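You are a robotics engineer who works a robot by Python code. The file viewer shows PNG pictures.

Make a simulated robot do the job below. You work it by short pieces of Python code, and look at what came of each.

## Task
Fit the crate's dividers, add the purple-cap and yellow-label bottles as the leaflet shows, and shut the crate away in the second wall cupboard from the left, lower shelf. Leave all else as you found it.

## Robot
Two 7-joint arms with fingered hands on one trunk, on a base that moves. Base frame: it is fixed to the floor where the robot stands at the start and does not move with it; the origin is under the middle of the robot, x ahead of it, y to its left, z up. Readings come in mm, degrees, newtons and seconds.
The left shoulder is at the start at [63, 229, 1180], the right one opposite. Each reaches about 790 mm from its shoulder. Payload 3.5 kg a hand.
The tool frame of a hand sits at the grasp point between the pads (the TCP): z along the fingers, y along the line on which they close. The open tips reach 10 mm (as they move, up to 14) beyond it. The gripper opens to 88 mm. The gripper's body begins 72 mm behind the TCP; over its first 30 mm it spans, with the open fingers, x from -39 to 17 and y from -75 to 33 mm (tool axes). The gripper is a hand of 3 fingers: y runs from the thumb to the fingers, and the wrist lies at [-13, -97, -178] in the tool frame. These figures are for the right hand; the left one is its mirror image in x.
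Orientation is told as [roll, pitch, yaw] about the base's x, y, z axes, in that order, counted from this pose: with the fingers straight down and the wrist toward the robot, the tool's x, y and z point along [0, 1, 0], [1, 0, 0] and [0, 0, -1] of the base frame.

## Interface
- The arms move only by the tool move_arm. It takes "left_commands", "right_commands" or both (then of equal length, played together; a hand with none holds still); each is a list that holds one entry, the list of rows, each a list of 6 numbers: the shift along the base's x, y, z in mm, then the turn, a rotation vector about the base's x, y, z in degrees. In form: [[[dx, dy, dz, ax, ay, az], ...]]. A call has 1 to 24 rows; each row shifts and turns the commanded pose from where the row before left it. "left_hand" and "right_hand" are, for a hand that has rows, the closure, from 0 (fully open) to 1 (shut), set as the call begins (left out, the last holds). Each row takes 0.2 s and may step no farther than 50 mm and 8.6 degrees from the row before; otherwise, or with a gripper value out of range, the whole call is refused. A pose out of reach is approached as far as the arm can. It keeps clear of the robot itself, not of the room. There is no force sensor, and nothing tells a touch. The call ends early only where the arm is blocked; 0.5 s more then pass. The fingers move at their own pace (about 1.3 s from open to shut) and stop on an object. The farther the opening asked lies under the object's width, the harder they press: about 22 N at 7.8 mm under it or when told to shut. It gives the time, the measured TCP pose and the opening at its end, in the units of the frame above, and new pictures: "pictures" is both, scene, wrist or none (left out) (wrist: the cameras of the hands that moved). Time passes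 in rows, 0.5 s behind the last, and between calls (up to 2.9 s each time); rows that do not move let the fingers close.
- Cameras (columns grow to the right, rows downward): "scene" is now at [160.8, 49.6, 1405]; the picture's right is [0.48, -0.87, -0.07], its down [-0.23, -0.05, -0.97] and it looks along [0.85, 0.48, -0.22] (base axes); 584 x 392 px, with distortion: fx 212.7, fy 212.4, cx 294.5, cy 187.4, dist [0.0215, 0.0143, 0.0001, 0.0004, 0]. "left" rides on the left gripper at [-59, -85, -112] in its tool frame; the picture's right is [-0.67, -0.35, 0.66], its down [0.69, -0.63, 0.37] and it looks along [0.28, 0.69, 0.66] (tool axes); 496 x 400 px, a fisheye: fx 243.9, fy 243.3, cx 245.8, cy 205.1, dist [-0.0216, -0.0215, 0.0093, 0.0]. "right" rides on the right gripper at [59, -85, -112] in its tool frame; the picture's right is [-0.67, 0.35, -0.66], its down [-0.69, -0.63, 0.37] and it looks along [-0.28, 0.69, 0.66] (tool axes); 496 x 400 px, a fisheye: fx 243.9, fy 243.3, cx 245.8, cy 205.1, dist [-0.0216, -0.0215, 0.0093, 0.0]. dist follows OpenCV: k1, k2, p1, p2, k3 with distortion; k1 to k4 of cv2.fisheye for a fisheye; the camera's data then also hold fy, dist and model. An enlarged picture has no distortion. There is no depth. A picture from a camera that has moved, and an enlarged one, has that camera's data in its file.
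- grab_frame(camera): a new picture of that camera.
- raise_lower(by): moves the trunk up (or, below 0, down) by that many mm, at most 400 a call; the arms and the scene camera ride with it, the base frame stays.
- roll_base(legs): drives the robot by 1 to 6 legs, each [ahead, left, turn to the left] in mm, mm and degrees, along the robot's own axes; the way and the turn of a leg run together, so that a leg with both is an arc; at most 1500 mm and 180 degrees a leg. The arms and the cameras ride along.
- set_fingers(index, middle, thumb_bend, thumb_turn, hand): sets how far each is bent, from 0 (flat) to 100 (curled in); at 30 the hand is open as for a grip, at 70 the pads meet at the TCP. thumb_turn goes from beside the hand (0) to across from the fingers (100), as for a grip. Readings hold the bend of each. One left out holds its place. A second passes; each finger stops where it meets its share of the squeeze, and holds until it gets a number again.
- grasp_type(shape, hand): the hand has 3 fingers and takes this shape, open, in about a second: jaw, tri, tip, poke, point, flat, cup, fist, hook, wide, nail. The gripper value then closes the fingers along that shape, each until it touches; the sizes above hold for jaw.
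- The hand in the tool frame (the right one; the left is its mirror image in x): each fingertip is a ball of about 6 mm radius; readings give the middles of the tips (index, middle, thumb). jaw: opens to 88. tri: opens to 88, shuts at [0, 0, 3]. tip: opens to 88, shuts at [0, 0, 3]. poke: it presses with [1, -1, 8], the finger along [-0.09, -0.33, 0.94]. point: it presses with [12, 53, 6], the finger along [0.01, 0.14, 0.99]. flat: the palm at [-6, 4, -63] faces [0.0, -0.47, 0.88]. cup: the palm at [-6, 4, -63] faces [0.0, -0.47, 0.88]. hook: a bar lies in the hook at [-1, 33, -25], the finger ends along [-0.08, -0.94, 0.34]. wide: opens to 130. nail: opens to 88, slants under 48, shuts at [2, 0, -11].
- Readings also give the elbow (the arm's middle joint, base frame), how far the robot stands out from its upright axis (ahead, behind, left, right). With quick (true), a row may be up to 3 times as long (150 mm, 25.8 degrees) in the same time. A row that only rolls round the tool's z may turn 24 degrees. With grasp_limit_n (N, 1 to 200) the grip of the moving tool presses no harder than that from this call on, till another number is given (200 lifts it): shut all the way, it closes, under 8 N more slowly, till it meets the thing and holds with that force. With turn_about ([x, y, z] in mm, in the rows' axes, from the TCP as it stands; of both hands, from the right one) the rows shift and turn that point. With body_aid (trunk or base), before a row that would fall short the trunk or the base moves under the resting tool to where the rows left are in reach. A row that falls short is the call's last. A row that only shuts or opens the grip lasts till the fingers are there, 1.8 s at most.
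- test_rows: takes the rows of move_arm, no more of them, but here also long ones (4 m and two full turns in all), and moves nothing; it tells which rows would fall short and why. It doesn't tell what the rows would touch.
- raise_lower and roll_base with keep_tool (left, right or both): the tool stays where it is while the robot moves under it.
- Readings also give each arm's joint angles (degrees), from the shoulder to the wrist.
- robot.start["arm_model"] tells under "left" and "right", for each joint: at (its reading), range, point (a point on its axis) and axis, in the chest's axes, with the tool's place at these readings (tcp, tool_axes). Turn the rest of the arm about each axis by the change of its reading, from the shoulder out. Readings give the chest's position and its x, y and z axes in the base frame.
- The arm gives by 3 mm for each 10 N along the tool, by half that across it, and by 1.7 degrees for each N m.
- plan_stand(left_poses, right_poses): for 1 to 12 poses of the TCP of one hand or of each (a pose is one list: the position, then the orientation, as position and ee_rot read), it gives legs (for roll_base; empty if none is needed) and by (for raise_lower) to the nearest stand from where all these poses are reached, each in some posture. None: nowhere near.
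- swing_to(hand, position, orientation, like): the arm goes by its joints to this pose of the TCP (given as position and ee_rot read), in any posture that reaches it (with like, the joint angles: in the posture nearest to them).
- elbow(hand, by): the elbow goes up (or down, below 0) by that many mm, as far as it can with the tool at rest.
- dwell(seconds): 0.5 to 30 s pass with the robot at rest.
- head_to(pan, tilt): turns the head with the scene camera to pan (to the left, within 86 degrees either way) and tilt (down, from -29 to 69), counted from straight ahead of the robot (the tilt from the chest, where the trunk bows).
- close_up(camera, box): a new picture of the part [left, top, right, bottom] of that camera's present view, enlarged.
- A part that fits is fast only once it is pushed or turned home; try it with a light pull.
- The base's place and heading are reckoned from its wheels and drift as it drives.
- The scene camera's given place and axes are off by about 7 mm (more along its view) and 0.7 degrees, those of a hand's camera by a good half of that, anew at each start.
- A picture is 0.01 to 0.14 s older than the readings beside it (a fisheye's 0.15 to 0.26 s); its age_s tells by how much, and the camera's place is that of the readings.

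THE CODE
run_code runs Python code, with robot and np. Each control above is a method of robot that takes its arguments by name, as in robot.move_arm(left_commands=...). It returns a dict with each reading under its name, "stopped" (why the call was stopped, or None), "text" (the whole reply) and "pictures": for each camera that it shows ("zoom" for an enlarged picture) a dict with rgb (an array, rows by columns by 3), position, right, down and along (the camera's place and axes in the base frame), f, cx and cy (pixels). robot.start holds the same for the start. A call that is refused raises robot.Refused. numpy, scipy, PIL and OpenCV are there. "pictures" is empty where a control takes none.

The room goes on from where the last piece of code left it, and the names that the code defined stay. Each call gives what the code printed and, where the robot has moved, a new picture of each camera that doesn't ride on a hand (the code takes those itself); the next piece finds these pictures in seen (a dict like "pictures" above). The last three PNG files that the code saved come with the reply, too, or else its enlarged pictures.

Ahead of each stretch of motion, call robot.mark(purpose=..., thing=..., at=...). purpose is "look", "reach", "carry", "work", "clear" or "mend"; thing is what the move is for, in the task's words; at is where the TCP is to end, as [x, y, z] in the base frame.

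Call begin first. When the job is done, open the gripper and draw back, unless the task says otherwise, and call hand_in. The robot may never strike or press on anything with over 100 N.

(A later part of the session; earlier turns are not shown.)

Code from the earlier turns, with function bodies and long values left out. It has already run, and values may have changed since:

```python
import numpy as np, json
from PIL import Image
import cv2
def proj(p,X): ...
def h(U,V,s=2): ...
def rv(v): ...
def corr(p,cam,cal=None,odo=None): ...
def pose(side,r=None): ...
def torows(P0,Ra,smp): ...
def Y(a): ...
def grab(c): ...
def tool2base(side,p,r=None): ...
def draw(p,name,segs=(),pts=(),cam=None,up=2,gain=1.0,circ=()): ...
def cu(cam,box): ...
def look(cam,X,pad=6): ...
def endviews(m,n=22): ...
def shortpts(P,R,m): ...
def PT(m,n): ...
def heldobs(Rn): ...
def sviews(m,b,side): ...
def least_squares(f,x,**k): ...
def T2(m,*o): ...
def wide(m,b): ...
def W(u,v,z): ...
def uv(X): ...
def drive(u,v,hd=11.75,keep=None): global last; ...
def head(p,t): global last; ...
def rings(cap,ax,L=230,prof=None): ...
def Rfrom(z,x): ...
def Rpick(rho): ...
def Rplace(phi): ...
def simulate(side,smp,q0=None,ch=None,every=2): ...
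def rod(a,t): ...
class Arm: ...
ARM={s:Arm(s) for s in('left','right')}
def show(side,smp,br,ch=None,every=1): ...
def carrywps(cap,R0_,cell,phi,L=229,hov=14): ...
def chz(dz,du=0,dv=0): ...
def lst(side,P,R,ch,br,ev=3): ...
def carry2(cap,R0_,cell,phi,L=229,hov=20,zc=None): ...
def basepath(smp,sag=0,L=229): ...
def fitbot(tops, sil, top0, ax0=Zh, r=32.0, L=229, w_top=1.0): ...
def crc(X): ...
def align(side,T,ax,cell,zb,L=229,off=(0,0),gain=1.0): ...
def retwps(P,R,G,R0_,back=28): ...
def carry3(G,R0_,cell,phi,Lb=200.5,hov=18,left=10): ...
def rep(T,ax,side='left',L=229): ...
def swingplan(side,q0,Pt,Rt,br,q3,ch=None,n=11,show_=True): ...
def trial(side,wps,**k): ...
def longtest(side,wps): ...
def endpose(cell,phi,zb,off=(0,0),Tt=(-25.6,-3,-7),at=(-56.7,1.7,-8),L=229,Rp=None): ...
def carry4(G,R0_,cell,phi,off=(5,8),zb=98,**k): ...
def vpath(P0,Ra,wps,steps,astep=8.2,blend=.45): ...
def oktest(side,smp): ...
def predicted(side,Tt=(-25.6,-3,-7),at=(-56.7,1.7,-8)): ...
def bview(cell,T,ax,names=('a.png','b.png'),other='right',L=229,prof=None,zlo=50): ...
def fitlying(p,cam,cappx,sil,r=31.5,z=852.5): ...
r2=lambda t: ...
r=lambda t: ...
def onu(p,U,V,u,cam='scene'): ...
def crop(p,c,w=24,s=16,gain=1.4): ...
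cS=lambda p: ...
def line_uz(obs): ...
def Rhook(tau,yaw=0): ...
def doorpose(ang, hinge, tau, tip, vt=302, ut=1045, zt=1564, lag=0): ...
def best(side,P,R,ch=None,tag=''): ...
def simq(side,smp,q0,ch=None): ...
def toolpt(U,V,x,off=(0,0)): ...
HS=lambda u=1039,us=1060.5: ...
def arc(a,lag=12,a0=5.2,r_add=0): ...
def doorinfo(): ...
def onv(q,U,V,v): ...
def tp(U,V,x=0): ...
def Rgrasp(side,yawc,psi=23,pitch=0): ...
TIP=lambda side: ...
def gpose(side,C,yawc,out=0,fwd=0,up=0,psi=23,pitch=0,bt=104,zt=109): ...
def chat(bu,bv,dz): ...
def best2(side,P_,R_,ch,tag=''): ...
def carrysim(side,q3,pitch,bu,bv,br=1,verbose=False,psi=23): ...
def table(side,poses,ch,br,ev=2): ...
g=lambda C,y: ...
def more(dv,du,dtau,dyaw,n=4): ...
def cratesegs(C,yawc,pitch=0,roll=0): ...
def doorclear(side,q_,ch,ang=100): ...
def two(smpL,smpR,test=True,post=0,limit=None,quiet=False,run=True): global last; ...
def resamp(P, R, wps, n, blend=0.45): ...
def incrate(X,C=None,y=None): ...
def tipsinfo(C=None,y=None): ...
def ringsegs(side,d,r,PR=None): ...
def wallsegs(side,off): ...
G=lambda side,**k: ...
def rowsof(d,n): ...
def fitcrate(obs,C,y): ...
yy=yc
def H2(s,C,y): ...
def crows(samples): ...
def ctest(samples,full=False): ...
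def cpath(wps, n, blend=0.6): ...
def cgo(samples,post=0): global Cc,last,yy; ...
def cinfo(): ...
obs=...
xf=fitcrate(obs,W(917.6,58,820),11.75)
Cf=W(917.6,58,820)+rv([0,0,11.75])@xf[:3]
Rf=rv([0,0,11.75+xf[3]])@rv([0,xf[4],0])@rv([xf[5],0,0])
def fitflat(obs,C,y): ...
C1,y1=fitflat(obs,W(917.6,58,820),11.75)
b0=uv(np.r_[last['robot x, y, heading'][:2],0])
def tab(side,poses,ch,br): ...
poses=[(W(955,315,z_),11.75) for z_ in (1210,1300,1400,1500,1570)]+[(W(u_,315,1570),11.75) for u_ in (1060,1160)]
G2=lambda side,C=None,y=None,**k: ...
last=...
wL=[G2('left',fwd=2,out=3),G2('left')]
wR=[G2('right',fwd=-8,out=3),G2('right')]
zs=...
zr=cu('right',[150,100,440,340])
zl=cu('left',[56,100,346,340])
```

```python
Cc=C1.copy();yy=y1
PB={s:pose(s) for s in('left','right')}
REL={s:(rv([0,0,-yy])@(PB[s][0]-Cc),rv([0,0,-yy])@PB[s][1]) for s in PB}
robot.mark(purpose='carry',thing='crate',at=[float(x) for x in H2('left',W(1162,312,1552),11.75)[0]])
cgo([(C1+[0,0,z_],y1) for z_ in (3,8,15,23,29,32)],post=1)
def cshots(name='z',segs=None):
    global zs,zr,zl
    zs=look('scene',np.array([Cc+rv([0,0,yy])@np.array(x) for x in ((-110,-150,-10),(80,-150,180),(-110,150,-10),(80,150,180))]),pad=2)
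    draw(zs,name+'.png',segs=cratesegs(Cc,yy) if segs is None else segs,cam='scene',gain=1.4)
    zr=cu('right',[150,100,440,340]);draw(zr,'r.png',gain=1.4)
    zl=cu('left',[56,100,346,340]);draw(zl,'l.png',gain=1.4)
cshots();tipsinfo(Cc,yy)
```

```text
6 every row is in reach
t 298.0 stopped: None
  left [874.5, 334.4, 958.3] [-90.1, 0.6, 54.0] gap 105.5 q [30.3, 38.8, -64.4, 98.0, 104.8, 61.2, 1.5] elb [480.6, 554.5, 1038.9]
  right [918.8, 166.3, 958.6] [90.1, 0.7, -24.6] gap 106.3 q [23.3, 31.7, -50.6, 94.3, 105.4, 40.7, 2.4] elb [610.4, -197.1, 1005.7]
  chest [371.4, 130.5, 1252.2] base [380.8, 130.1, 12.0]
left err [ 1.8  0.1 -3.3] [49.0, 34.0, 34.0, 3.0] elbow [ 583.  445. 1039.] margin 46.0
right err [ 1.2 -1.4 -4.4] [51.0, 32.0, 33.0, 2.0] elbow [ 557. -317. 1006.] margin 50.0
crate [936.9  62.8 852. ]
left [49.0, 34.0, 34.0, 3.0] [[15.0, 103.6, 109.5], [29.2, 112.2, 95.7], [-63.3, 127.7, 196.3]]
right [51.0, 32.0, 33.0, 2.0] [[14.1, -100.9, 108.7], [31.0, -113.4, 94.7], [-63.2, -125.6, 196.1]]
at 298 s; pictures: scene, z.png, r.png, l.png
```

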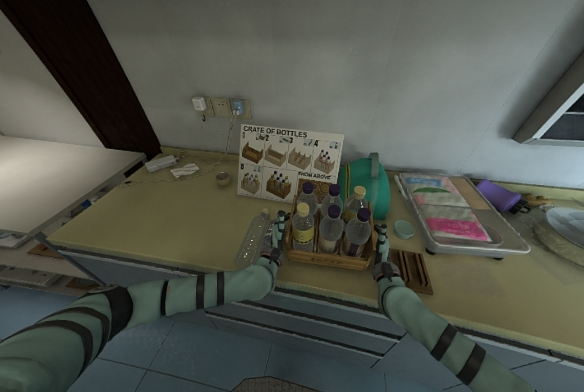

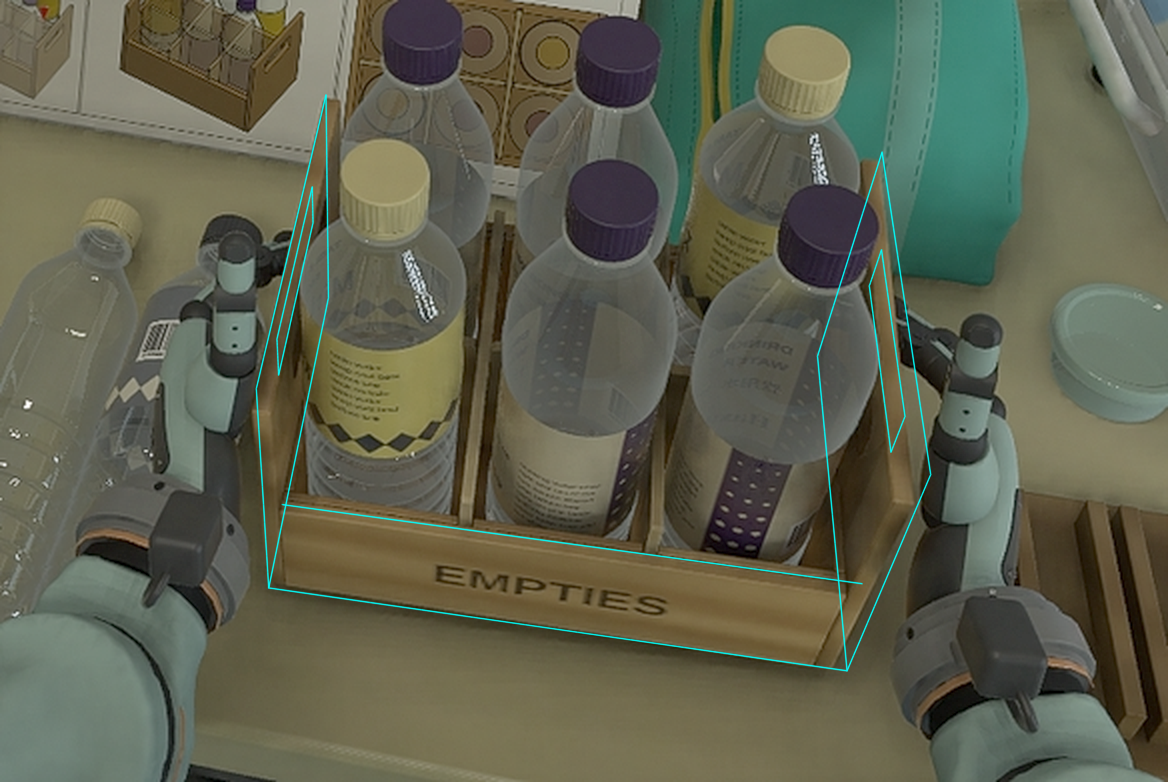

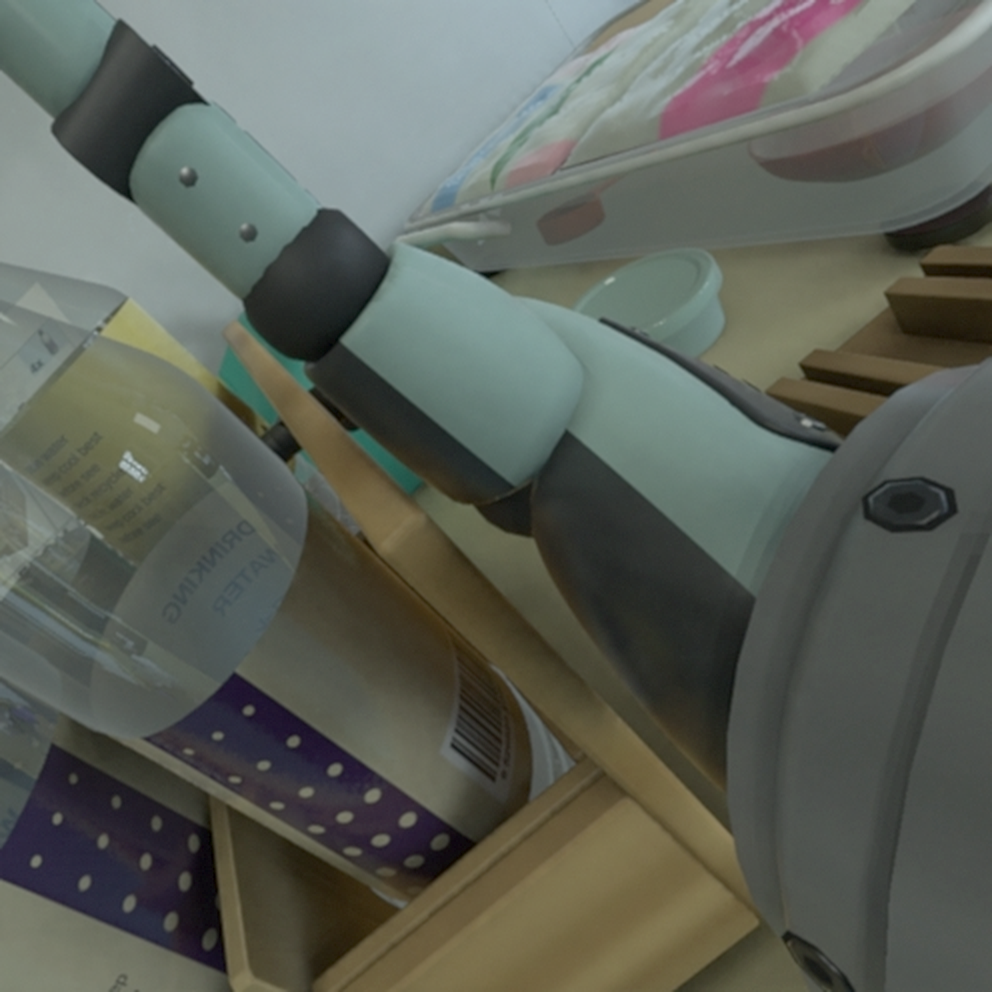

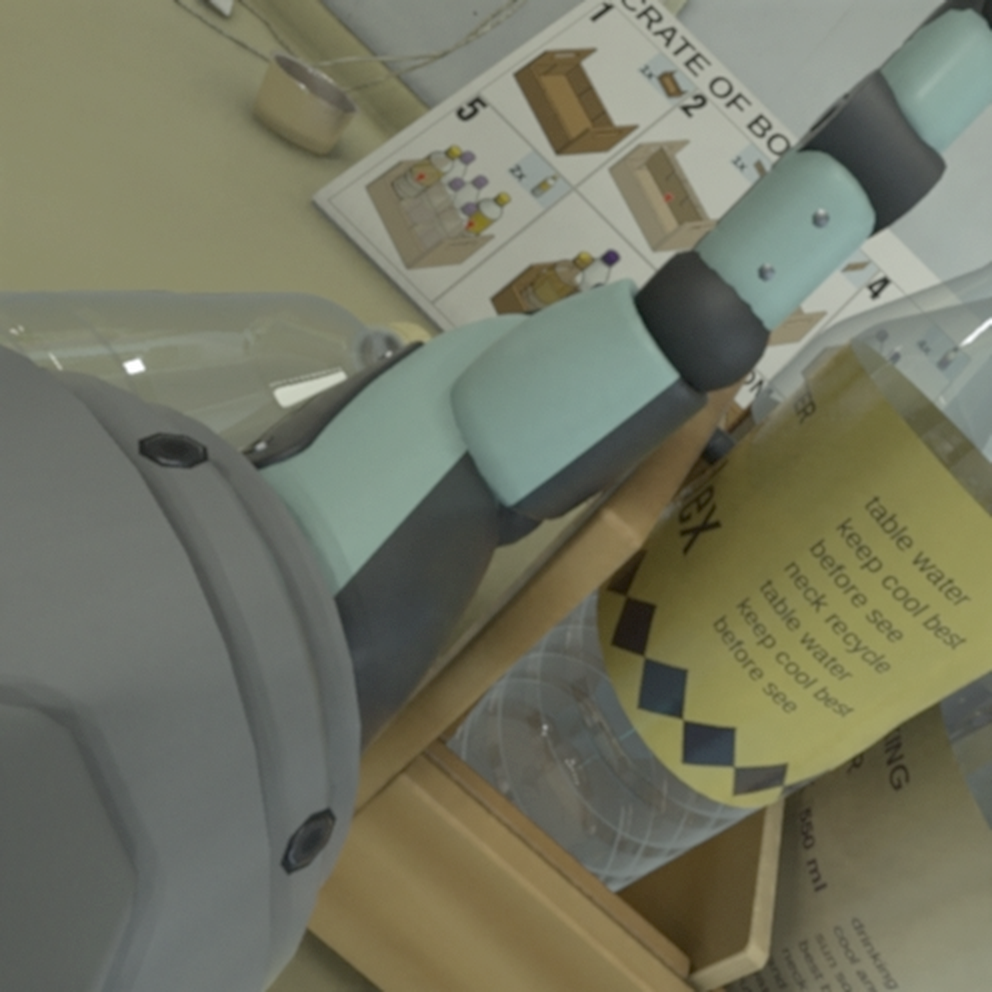

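```python
obs=[(zs,'scene',(-80.6,-120,139.2),(911,504),1),(zs,'scene',(-80.6,-112.4,139.2),(894,501),1),(zs,'scene',(-80.6,-112.4,65.1),(845,593),1),
     (zs,'scene',(-80.6,112.4,65.1),(283,509),1),(zs,'scene',(-80.6,-120,0),(831,667),1),(zs,'scene',(-80.6,-112.4,0),(816,665),1),(zs,'scene',(-80.6,112.4,0),(284,588),1),
     (zs,'scene',(-80.6,120,139.2),(257,410),1),(zs,'scene',(80.6,120,139.2),(326,99),1),(zs,'scene',(80.6,-120,139.2),(879,161),1)]
def hang(obs):
    global xf,Cf,Rf
    xf=fitcrate(obs,Cc,yy)
    Cf=Cc+rv([0,0,yy])@xf[:3];Rf=rv([0,0,yy+xf[3]])@rv([0,xf[4],0])@rv([xf[5],0,0])
    for s in('left','right'): print(s,[(Rf.T@(tool2base(s,t)-Cf)).round(1).tolist() for t in last[s+'_fingertips'][:2]])
hang(obs)
cshots(segs=cratesegs(Cf,yy+xf[3],xf[4],xf[5]))
```

```text
da,db,dz,yaw,pitch,roll [ 10.5   1.3 -10.5  -0.5  -4.2   0.3] sd [0.8 0.5 1.1 0.2 0.3 0.2] res [ 1.8 -0.7 -0.7 -0.7  0.9  0.6 -0.7  1.   0.   0.3 -1.7 -0.1  1.5 -1.8 -1.1  0.4  0.   0.4 -0.1  0.7]
left [[12.4, 103.0, 118.9], [25.5, 111.6, 104.0]]
right [[13.1, -101.6, 119.1], [29.1, -114.0, 104.0]]
at 298 s; pictures: z.png, r.png, l.png
```

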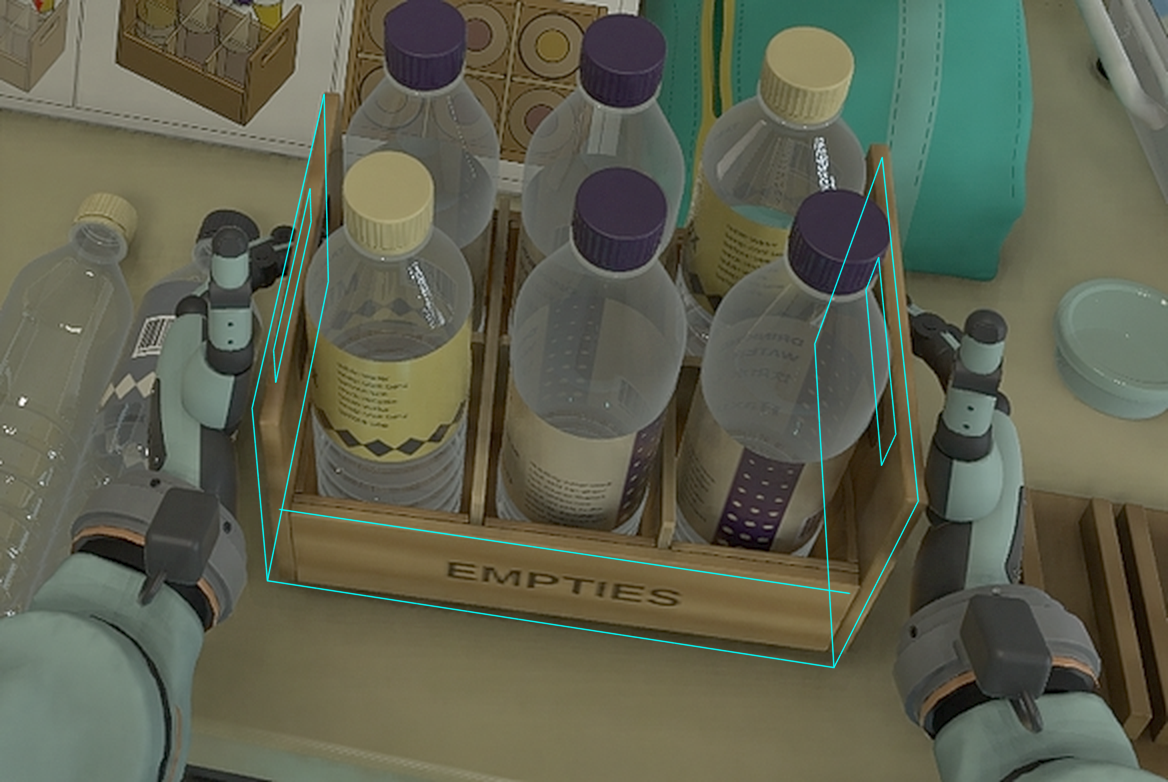

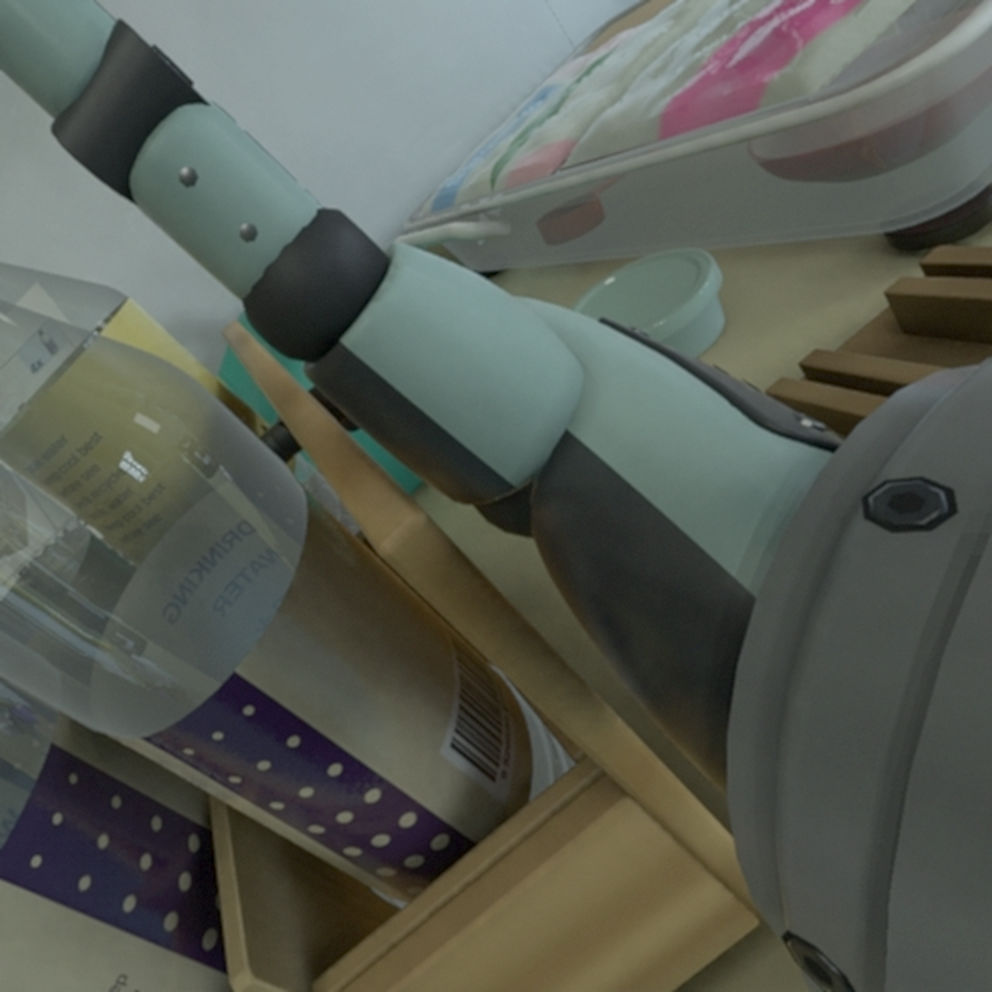

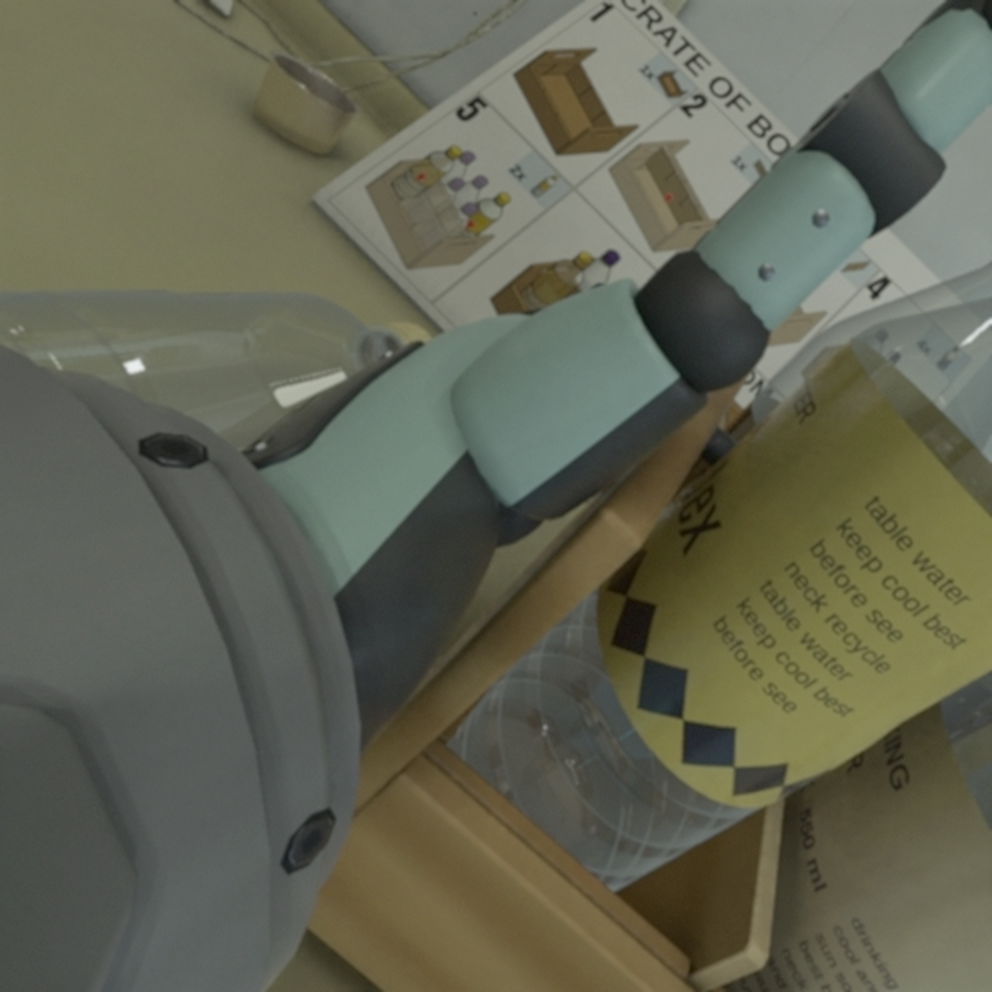

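```python
obs=[(zs,'scene',(-80.6,-120,139.2),(921,522),1),(zs,'scene',(-80.6,-112.4,139.2),(903,519),1),(zs,'scene',(-80.6,-112.4,65.1),(853,593),1),
     (zs,'scene',(-80.6,112.4,65.1),(292,506),1),(zs,'scene',(-80.6,-120,0),(838,650),1),(zs,'scene',(-80.6,-112.4,0),(824,648),1),(zs,'scene',(-80.6,112.4,0),(295,577),1),
     (zs,'scene',(-80.6,120,139.2),(261,425),1),(zs,'scene',(80.6,120,139.2),(327,92),1),(zs,'scene',(80.6,-120,139.2),(888,146),1)]
hang(obs);xf0=xf.copy()
def hsegs(): return cratesegs(Cc+rv([0,0,yy])@xf0[:3],yy+xf0[3],xf0[4],xf0[5])
cgo(cpath([(W(937,60,940),13.5),(W(937,50,1140),11.75)],14),post=1)
cshots(segs=hsegs())
```

```text
da,db,dz,yaw,pitch,roll [19.8 -2.3 -9.2 -0.3 -9.5 -0. ] sd [0.8 0.5 1.1 0.2 0.3 0.2] res [ 1.  -1.9 -1.1 -1.9  0.6 -0.6 -1.3  3.   0.2  0.5 -2.1  0.2  1.1 -2.5 -1.   1.8  0.2 -0.6  2.6  2.5]
left [[14.3, 105.9, 117.9], [26.1, 114.5, 102.0]]
right [[14.3, -98.7, 117.1], [28.7, -111.1, 100.5]]
14 every row is in reach
t 301.7 stopped: None
  left [881.6, 323.3, 1247.0] [-90.1, 0.7, 50.9] gap 106.7 q [59.0, 56.1, -51.8, 129.2, 153.6, 79.2, -33.3] elb [550.8, 611.4, 1190.0]
  right [917.1, 152.8, 1248.0] [90.3, 0.7, -27.0] gap 103.4 q [51.8, 51.7, -42.9, 129.1, 155.0, 77.3, -41.5] elb [718.3, -235.4, 1153.9]
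  chest [371.5, 130.6, 1250.3] base [380.8, 130.1, 12.0]
left err [ 1.7  0.  -2.6] [49.0, 34.0, 34.0, 4.0] elbow [ 664.  486. 1190.] margin 10.0
right err [ 1.4 -1.9 -3. ] [52.0, 28.0, 34.0, 11.0] elbow [ 655. -377. 1154.] margin 9.0
crate [ 937.   50. 1140.]
at 302 s; pictures: scene, z.png, r.png, l.png
```

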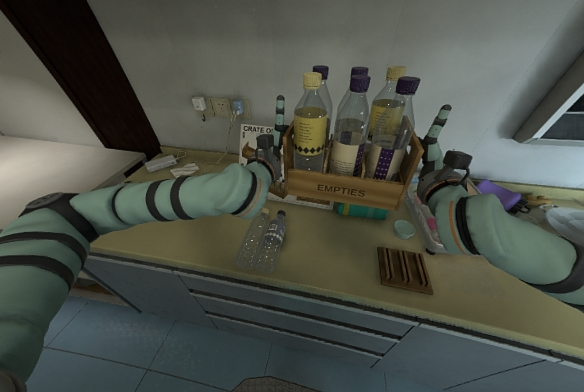

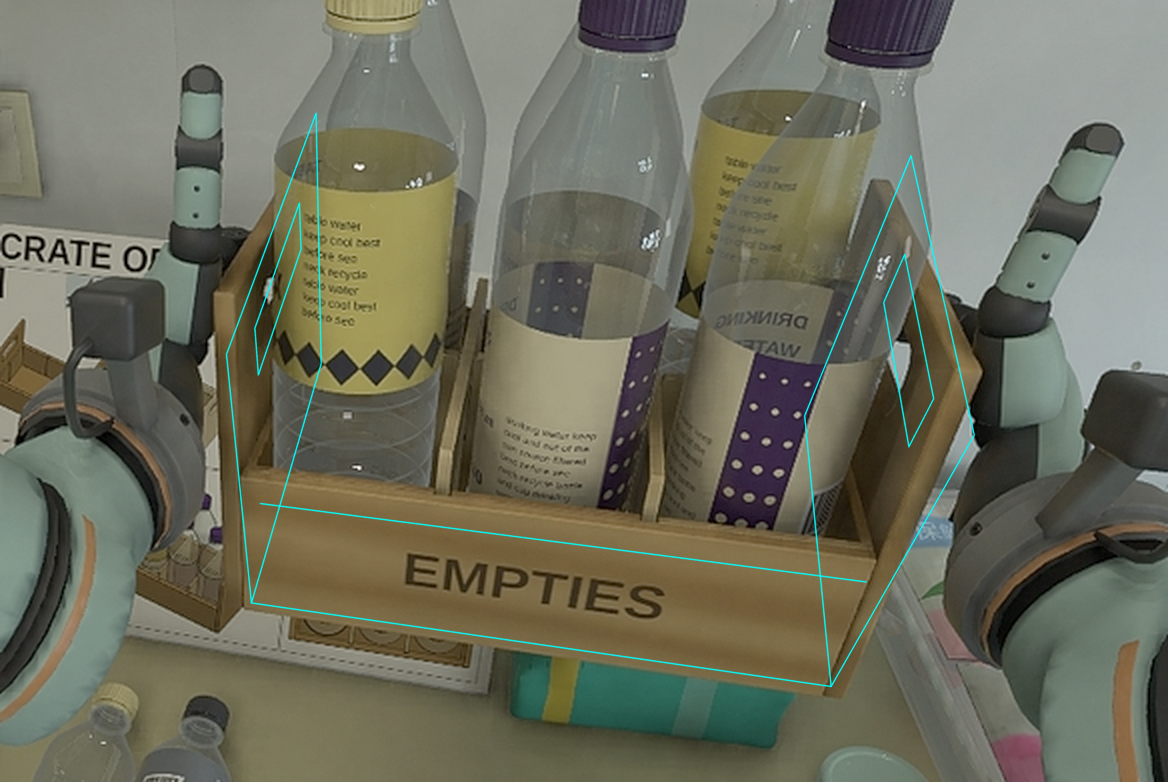

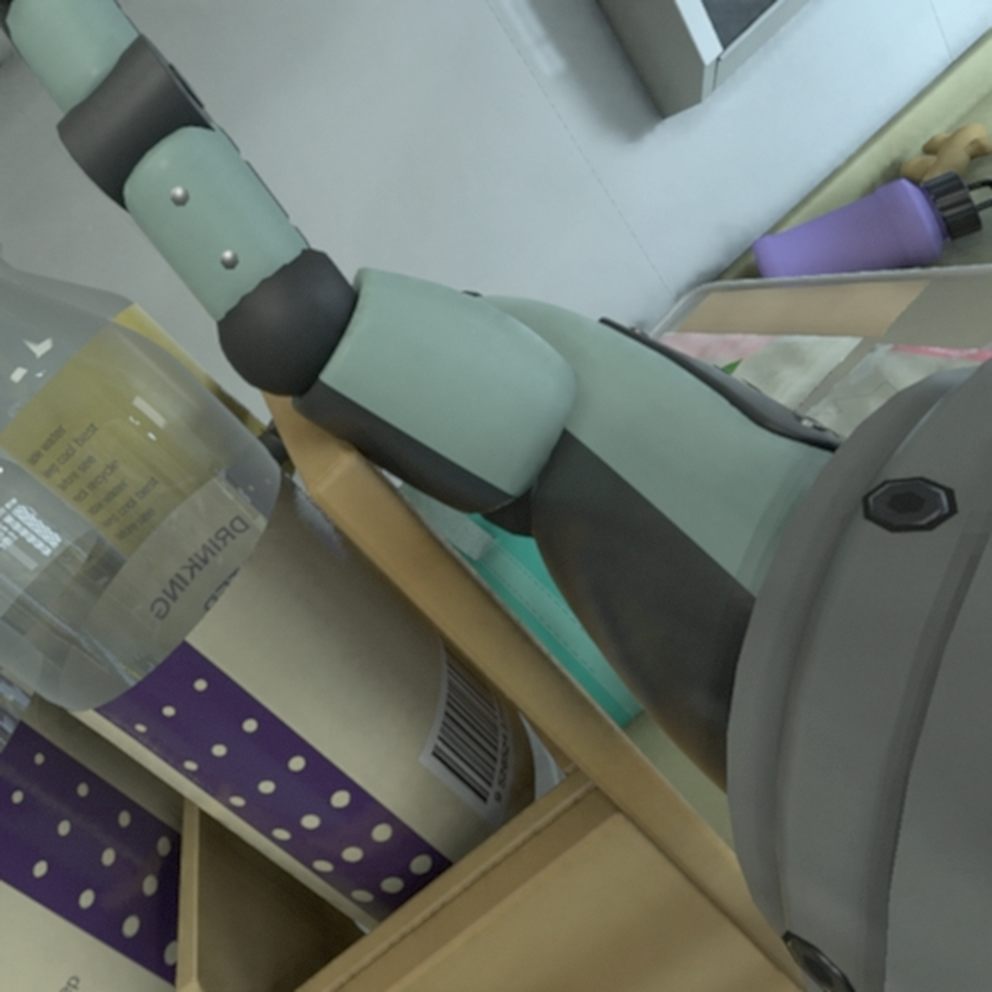

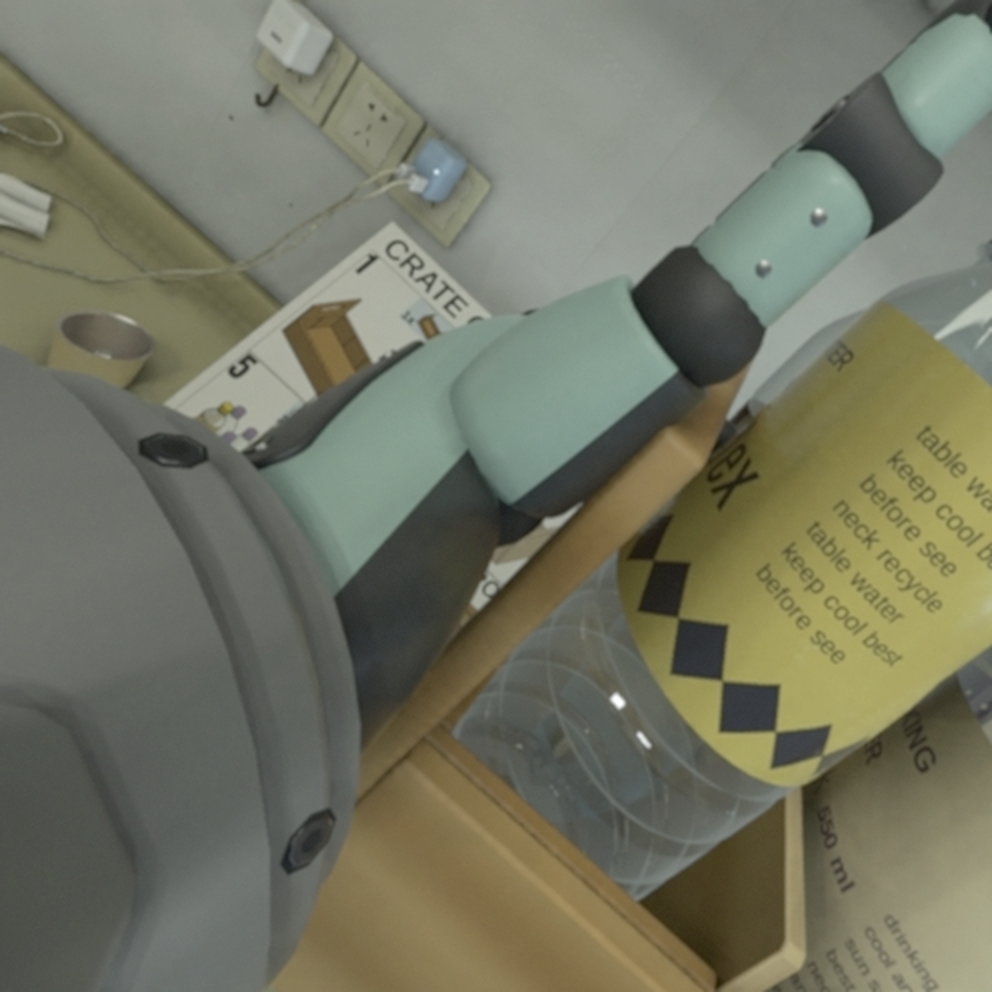

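```python
obs=[(zs,'scene',(-80.6,-120,139.2),(979,372),1),(zs,'scene',(-80.6,-112.4,139.2),(958,369),1),(zs,'scene',(-80.6,-112.4,65.1),(876,558),1),
     (zs,'scene',(-80.6,112.4,65.1),(243,478),1),(zs,'scene',(-80.6,-120,0),(843,697),1),(zs,'scene',(-80.6,-112.4,0),(823,695),1),(zs,'scene',(-80.6,112.4,0),(246,607),1),
     (zs,'scene',(-80.6,120,139.2),(214,292),1),(zs,'scene',(80.6,-120,139.2),(890,181),1)]
hang(obs)
ser=[]
for i in range(6):
    ser.append(cu('right',[150,100,440,340]))
ims_=[cv2.resize(draw(p_,None,up=1,gain=1.4),(390,390)) for p_ in ser]
Image.fromarray(np.vstack([np.hstack(ims_[:3]),np.hstack(ims_[3:])])).save('ser.png')
zs=look('scene',np.array([Cc+rv([0,0,yy])@np.array(x) for x in ((-110,-150,-10),(80,-150,180),(-110,150,-10),(80,150,180))]),pad=2)
draw(zs,'z.png',segs=cratesegs(Cf,yy+xf[3],xf[4],xf[5]),cam='scene',gain=1.4)
```

```text
da,db,dz,yaw,pitch,roll [-2.8  1.  -7.4 -0.8  2.2 -0.1] sd [0.8 0.5 0.6 0.3 0.3 0.2] res [ 1.4 -0.5 -1.6 -0.4  0.3  0.8 -0.3 -0.5 -0.1  0.4 -0.7 -0.2 -0.2  0.5  1.   0.4  0.1 -0.5]
left [[14.0, 103.5, 116.5], [26.4, 111.3, 105.1]]
right [[12.4, -98.2, 117.8], [34.0, -118.5, 101.2]]
at 302 s; pictures: ser.png, z.png
```

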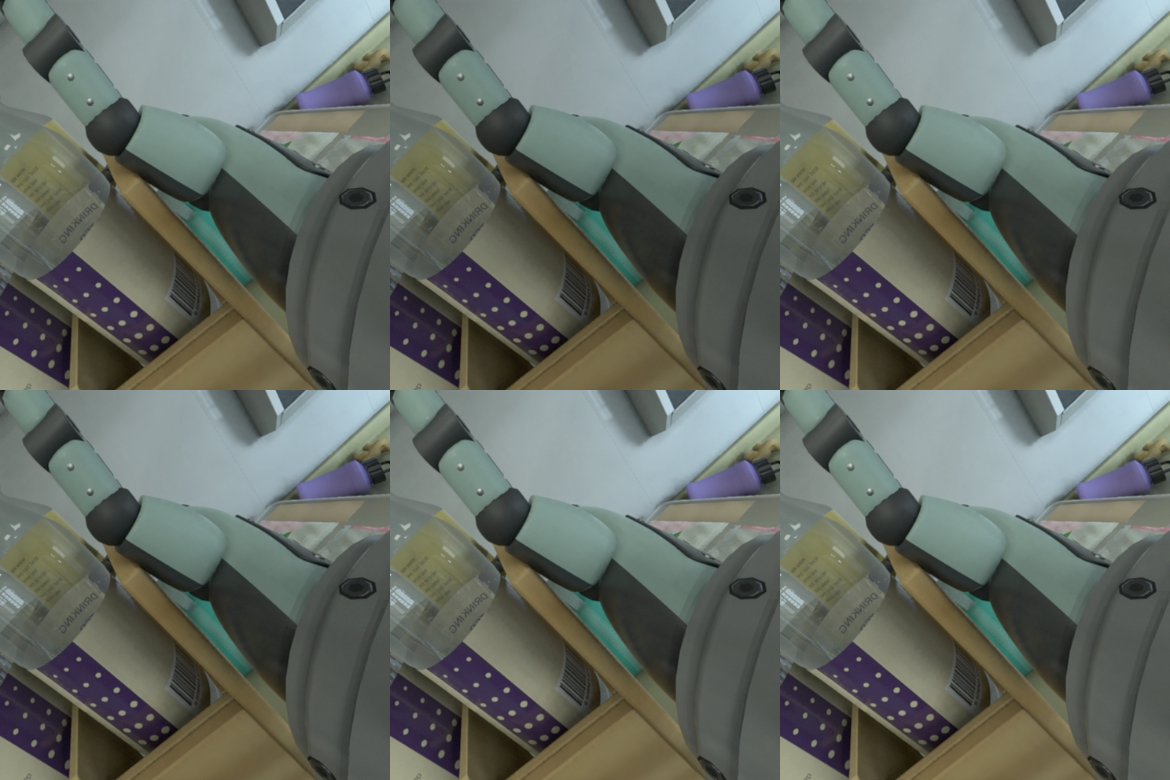

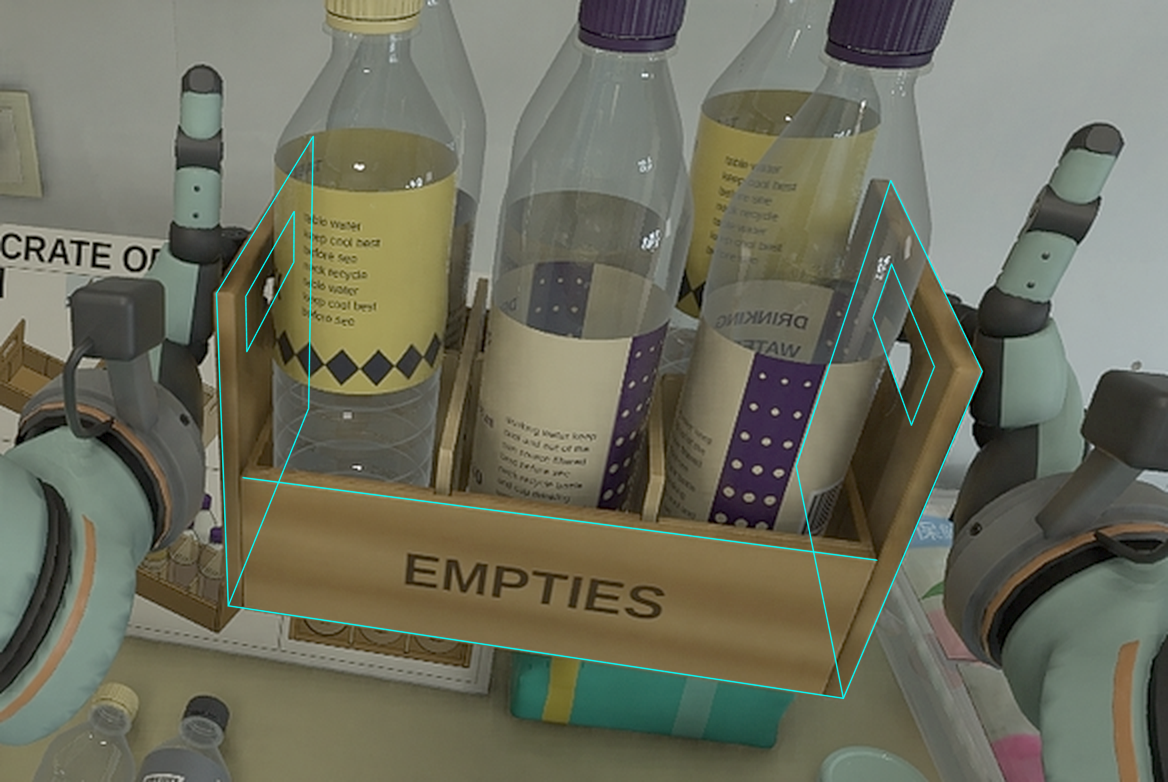

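```python
xf0=xf.copy()
b0=uv(np.r_[last['robot x, y, heading'][:2],0])
for bu in (405,415,425):
    du=b0[0]-bu
    pts=[W(955+du,b0[1],z_-125) for z_ in np.linspace(1300,1582,8)]+[W(u_+du,b0[1],1582-125) for u_ in np.linspace(990,1165,6)]+[W(1165+du,b0[1],1550-125)]
    print(bu,end=' ');ok_=ctest([(p_,11.75) for p_ in pts])
def ride(fn):
    # move base or trunk and carry the commanded crate frame along
    global Cc,yy
    a={s:pose(s) for s in('left','right')};x0_,y0_,h0_=last['robot x, y, heading'];cz=last['chest position'][2]
    fn()
    x1_,y1_,h1_=last['robot x, y, heading'];D=rv([0,0,h1_-h0_])
    dz_=np.mean([pose(s)[0][2]-a[s][0][2] for s in a])
    Cc=np.array([x1_,y1_,0])+D@(Cc-[x0_,y0_,0])+[0,0,dz_ if abs(dz_)>8 else 0];yy+=h1_-h0_;cinfo()
ride(lambda:drive(415,312,hd=last['robot x, y, heading'][2]))
head(0,2)
p=grab('scene');draw(p,'s.png',segs=hsegs(),cam='scene',gain=1.3)
zr=cu('right',[150,100,440,340]);draw(zr,'r.png',gain=1.4)
```

```text
405 15 every row is in reach
415 15 every row is in reach
425 15 every row is in reach
t 304.2 stopped: None
  left [843.8, 586.2, 1247.2] [-90.1, 0.7, 51.0] gap 106.3 q [59.0, 56.0, -51.9, 129.1, 153.5, 79.3, -33.4] elb [511.5, 873.2, 1190.8]
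  right [879.1, 418.6, 1247.6] [90.1, 0.4, -27.3] gap 102.0 q [51.9, 51.3, -43.2, 129.0, 154.4, 78.1, -41.7] elb [683.0, 29.4, 1155.3]
  chest [334.9, 394.1, 1249.7] base [348.1, 392.6, 12.0]
  base uv [420.8 313.5   0. ] 12.0 [572.0, 263.0, 504.0, 498.0]
left err [-3.2  1.5 -2.4] [47.0, 34.0, 36.0, 4.0] elbow [ 679.  751. 1191.] margin 10.0
right err [-3.1  2.4 -3.4] [50.0, 35.0, 36.0, 5.0] elbow [ 675. -110. 1155.] margin 10.0
crate [ 958.4  313.7 1140. ]
at 306 s; pictures: scene, s.png, r.png
```

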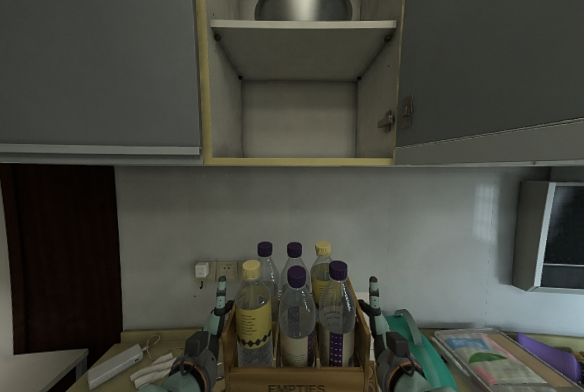

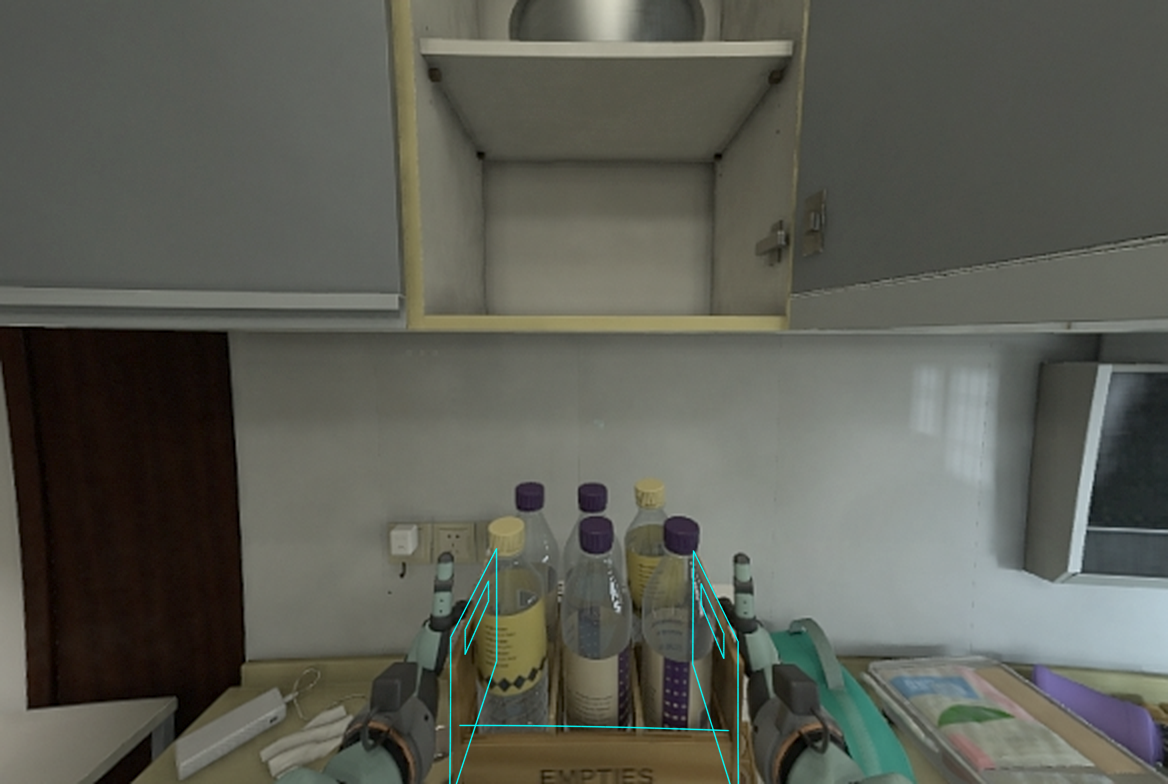

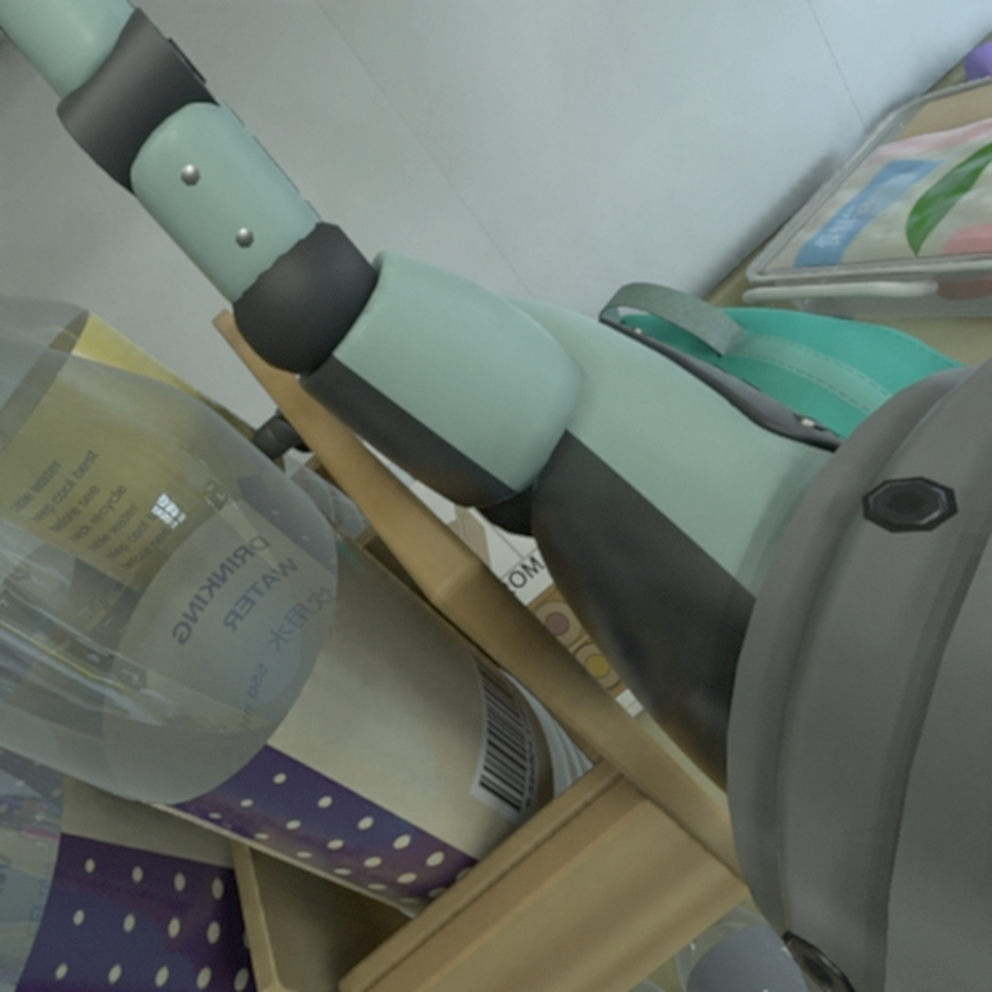

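```python
def cupsegs(du=0,dv=0,dz=0):
    f=lambda u,v,z_:W(u+du,v+dv,z_+dz)
    return [(f(1058,87,1552),f(1058,518.5,1552)),(f(1058,87,1535),f(1058,518.5,1535)),(f(1058,87,1552),f(1058,87,1852)),(f(1058,518.5,1552),f(1058,518.5,1852)),
            (f(1366,87,1552),f(1366,87,1852)),(f(1366,518.5,1552),f(1366,518.5,1852)),(f(1366,87,1852),f(1366,518.5,1852)),(f(1075,87,1852),f(1075,518.5,1852))]
zc=look('scene',np.array([x for s_ in cupsegs() for x in s_]),pad=14);draw(zc,'c.png',segs=cupsegs(),cam='scene',gain=1.3)
zs=cu('scene',[200,240,400,392]);draw(zs,'z.png',gain=1.4)
zr=cu('right',[150,100,440,340]);draw(zr,'r.png',gain=1.4)
```

```text
at 308 s; pictures: c.png, z.png, r.png
```

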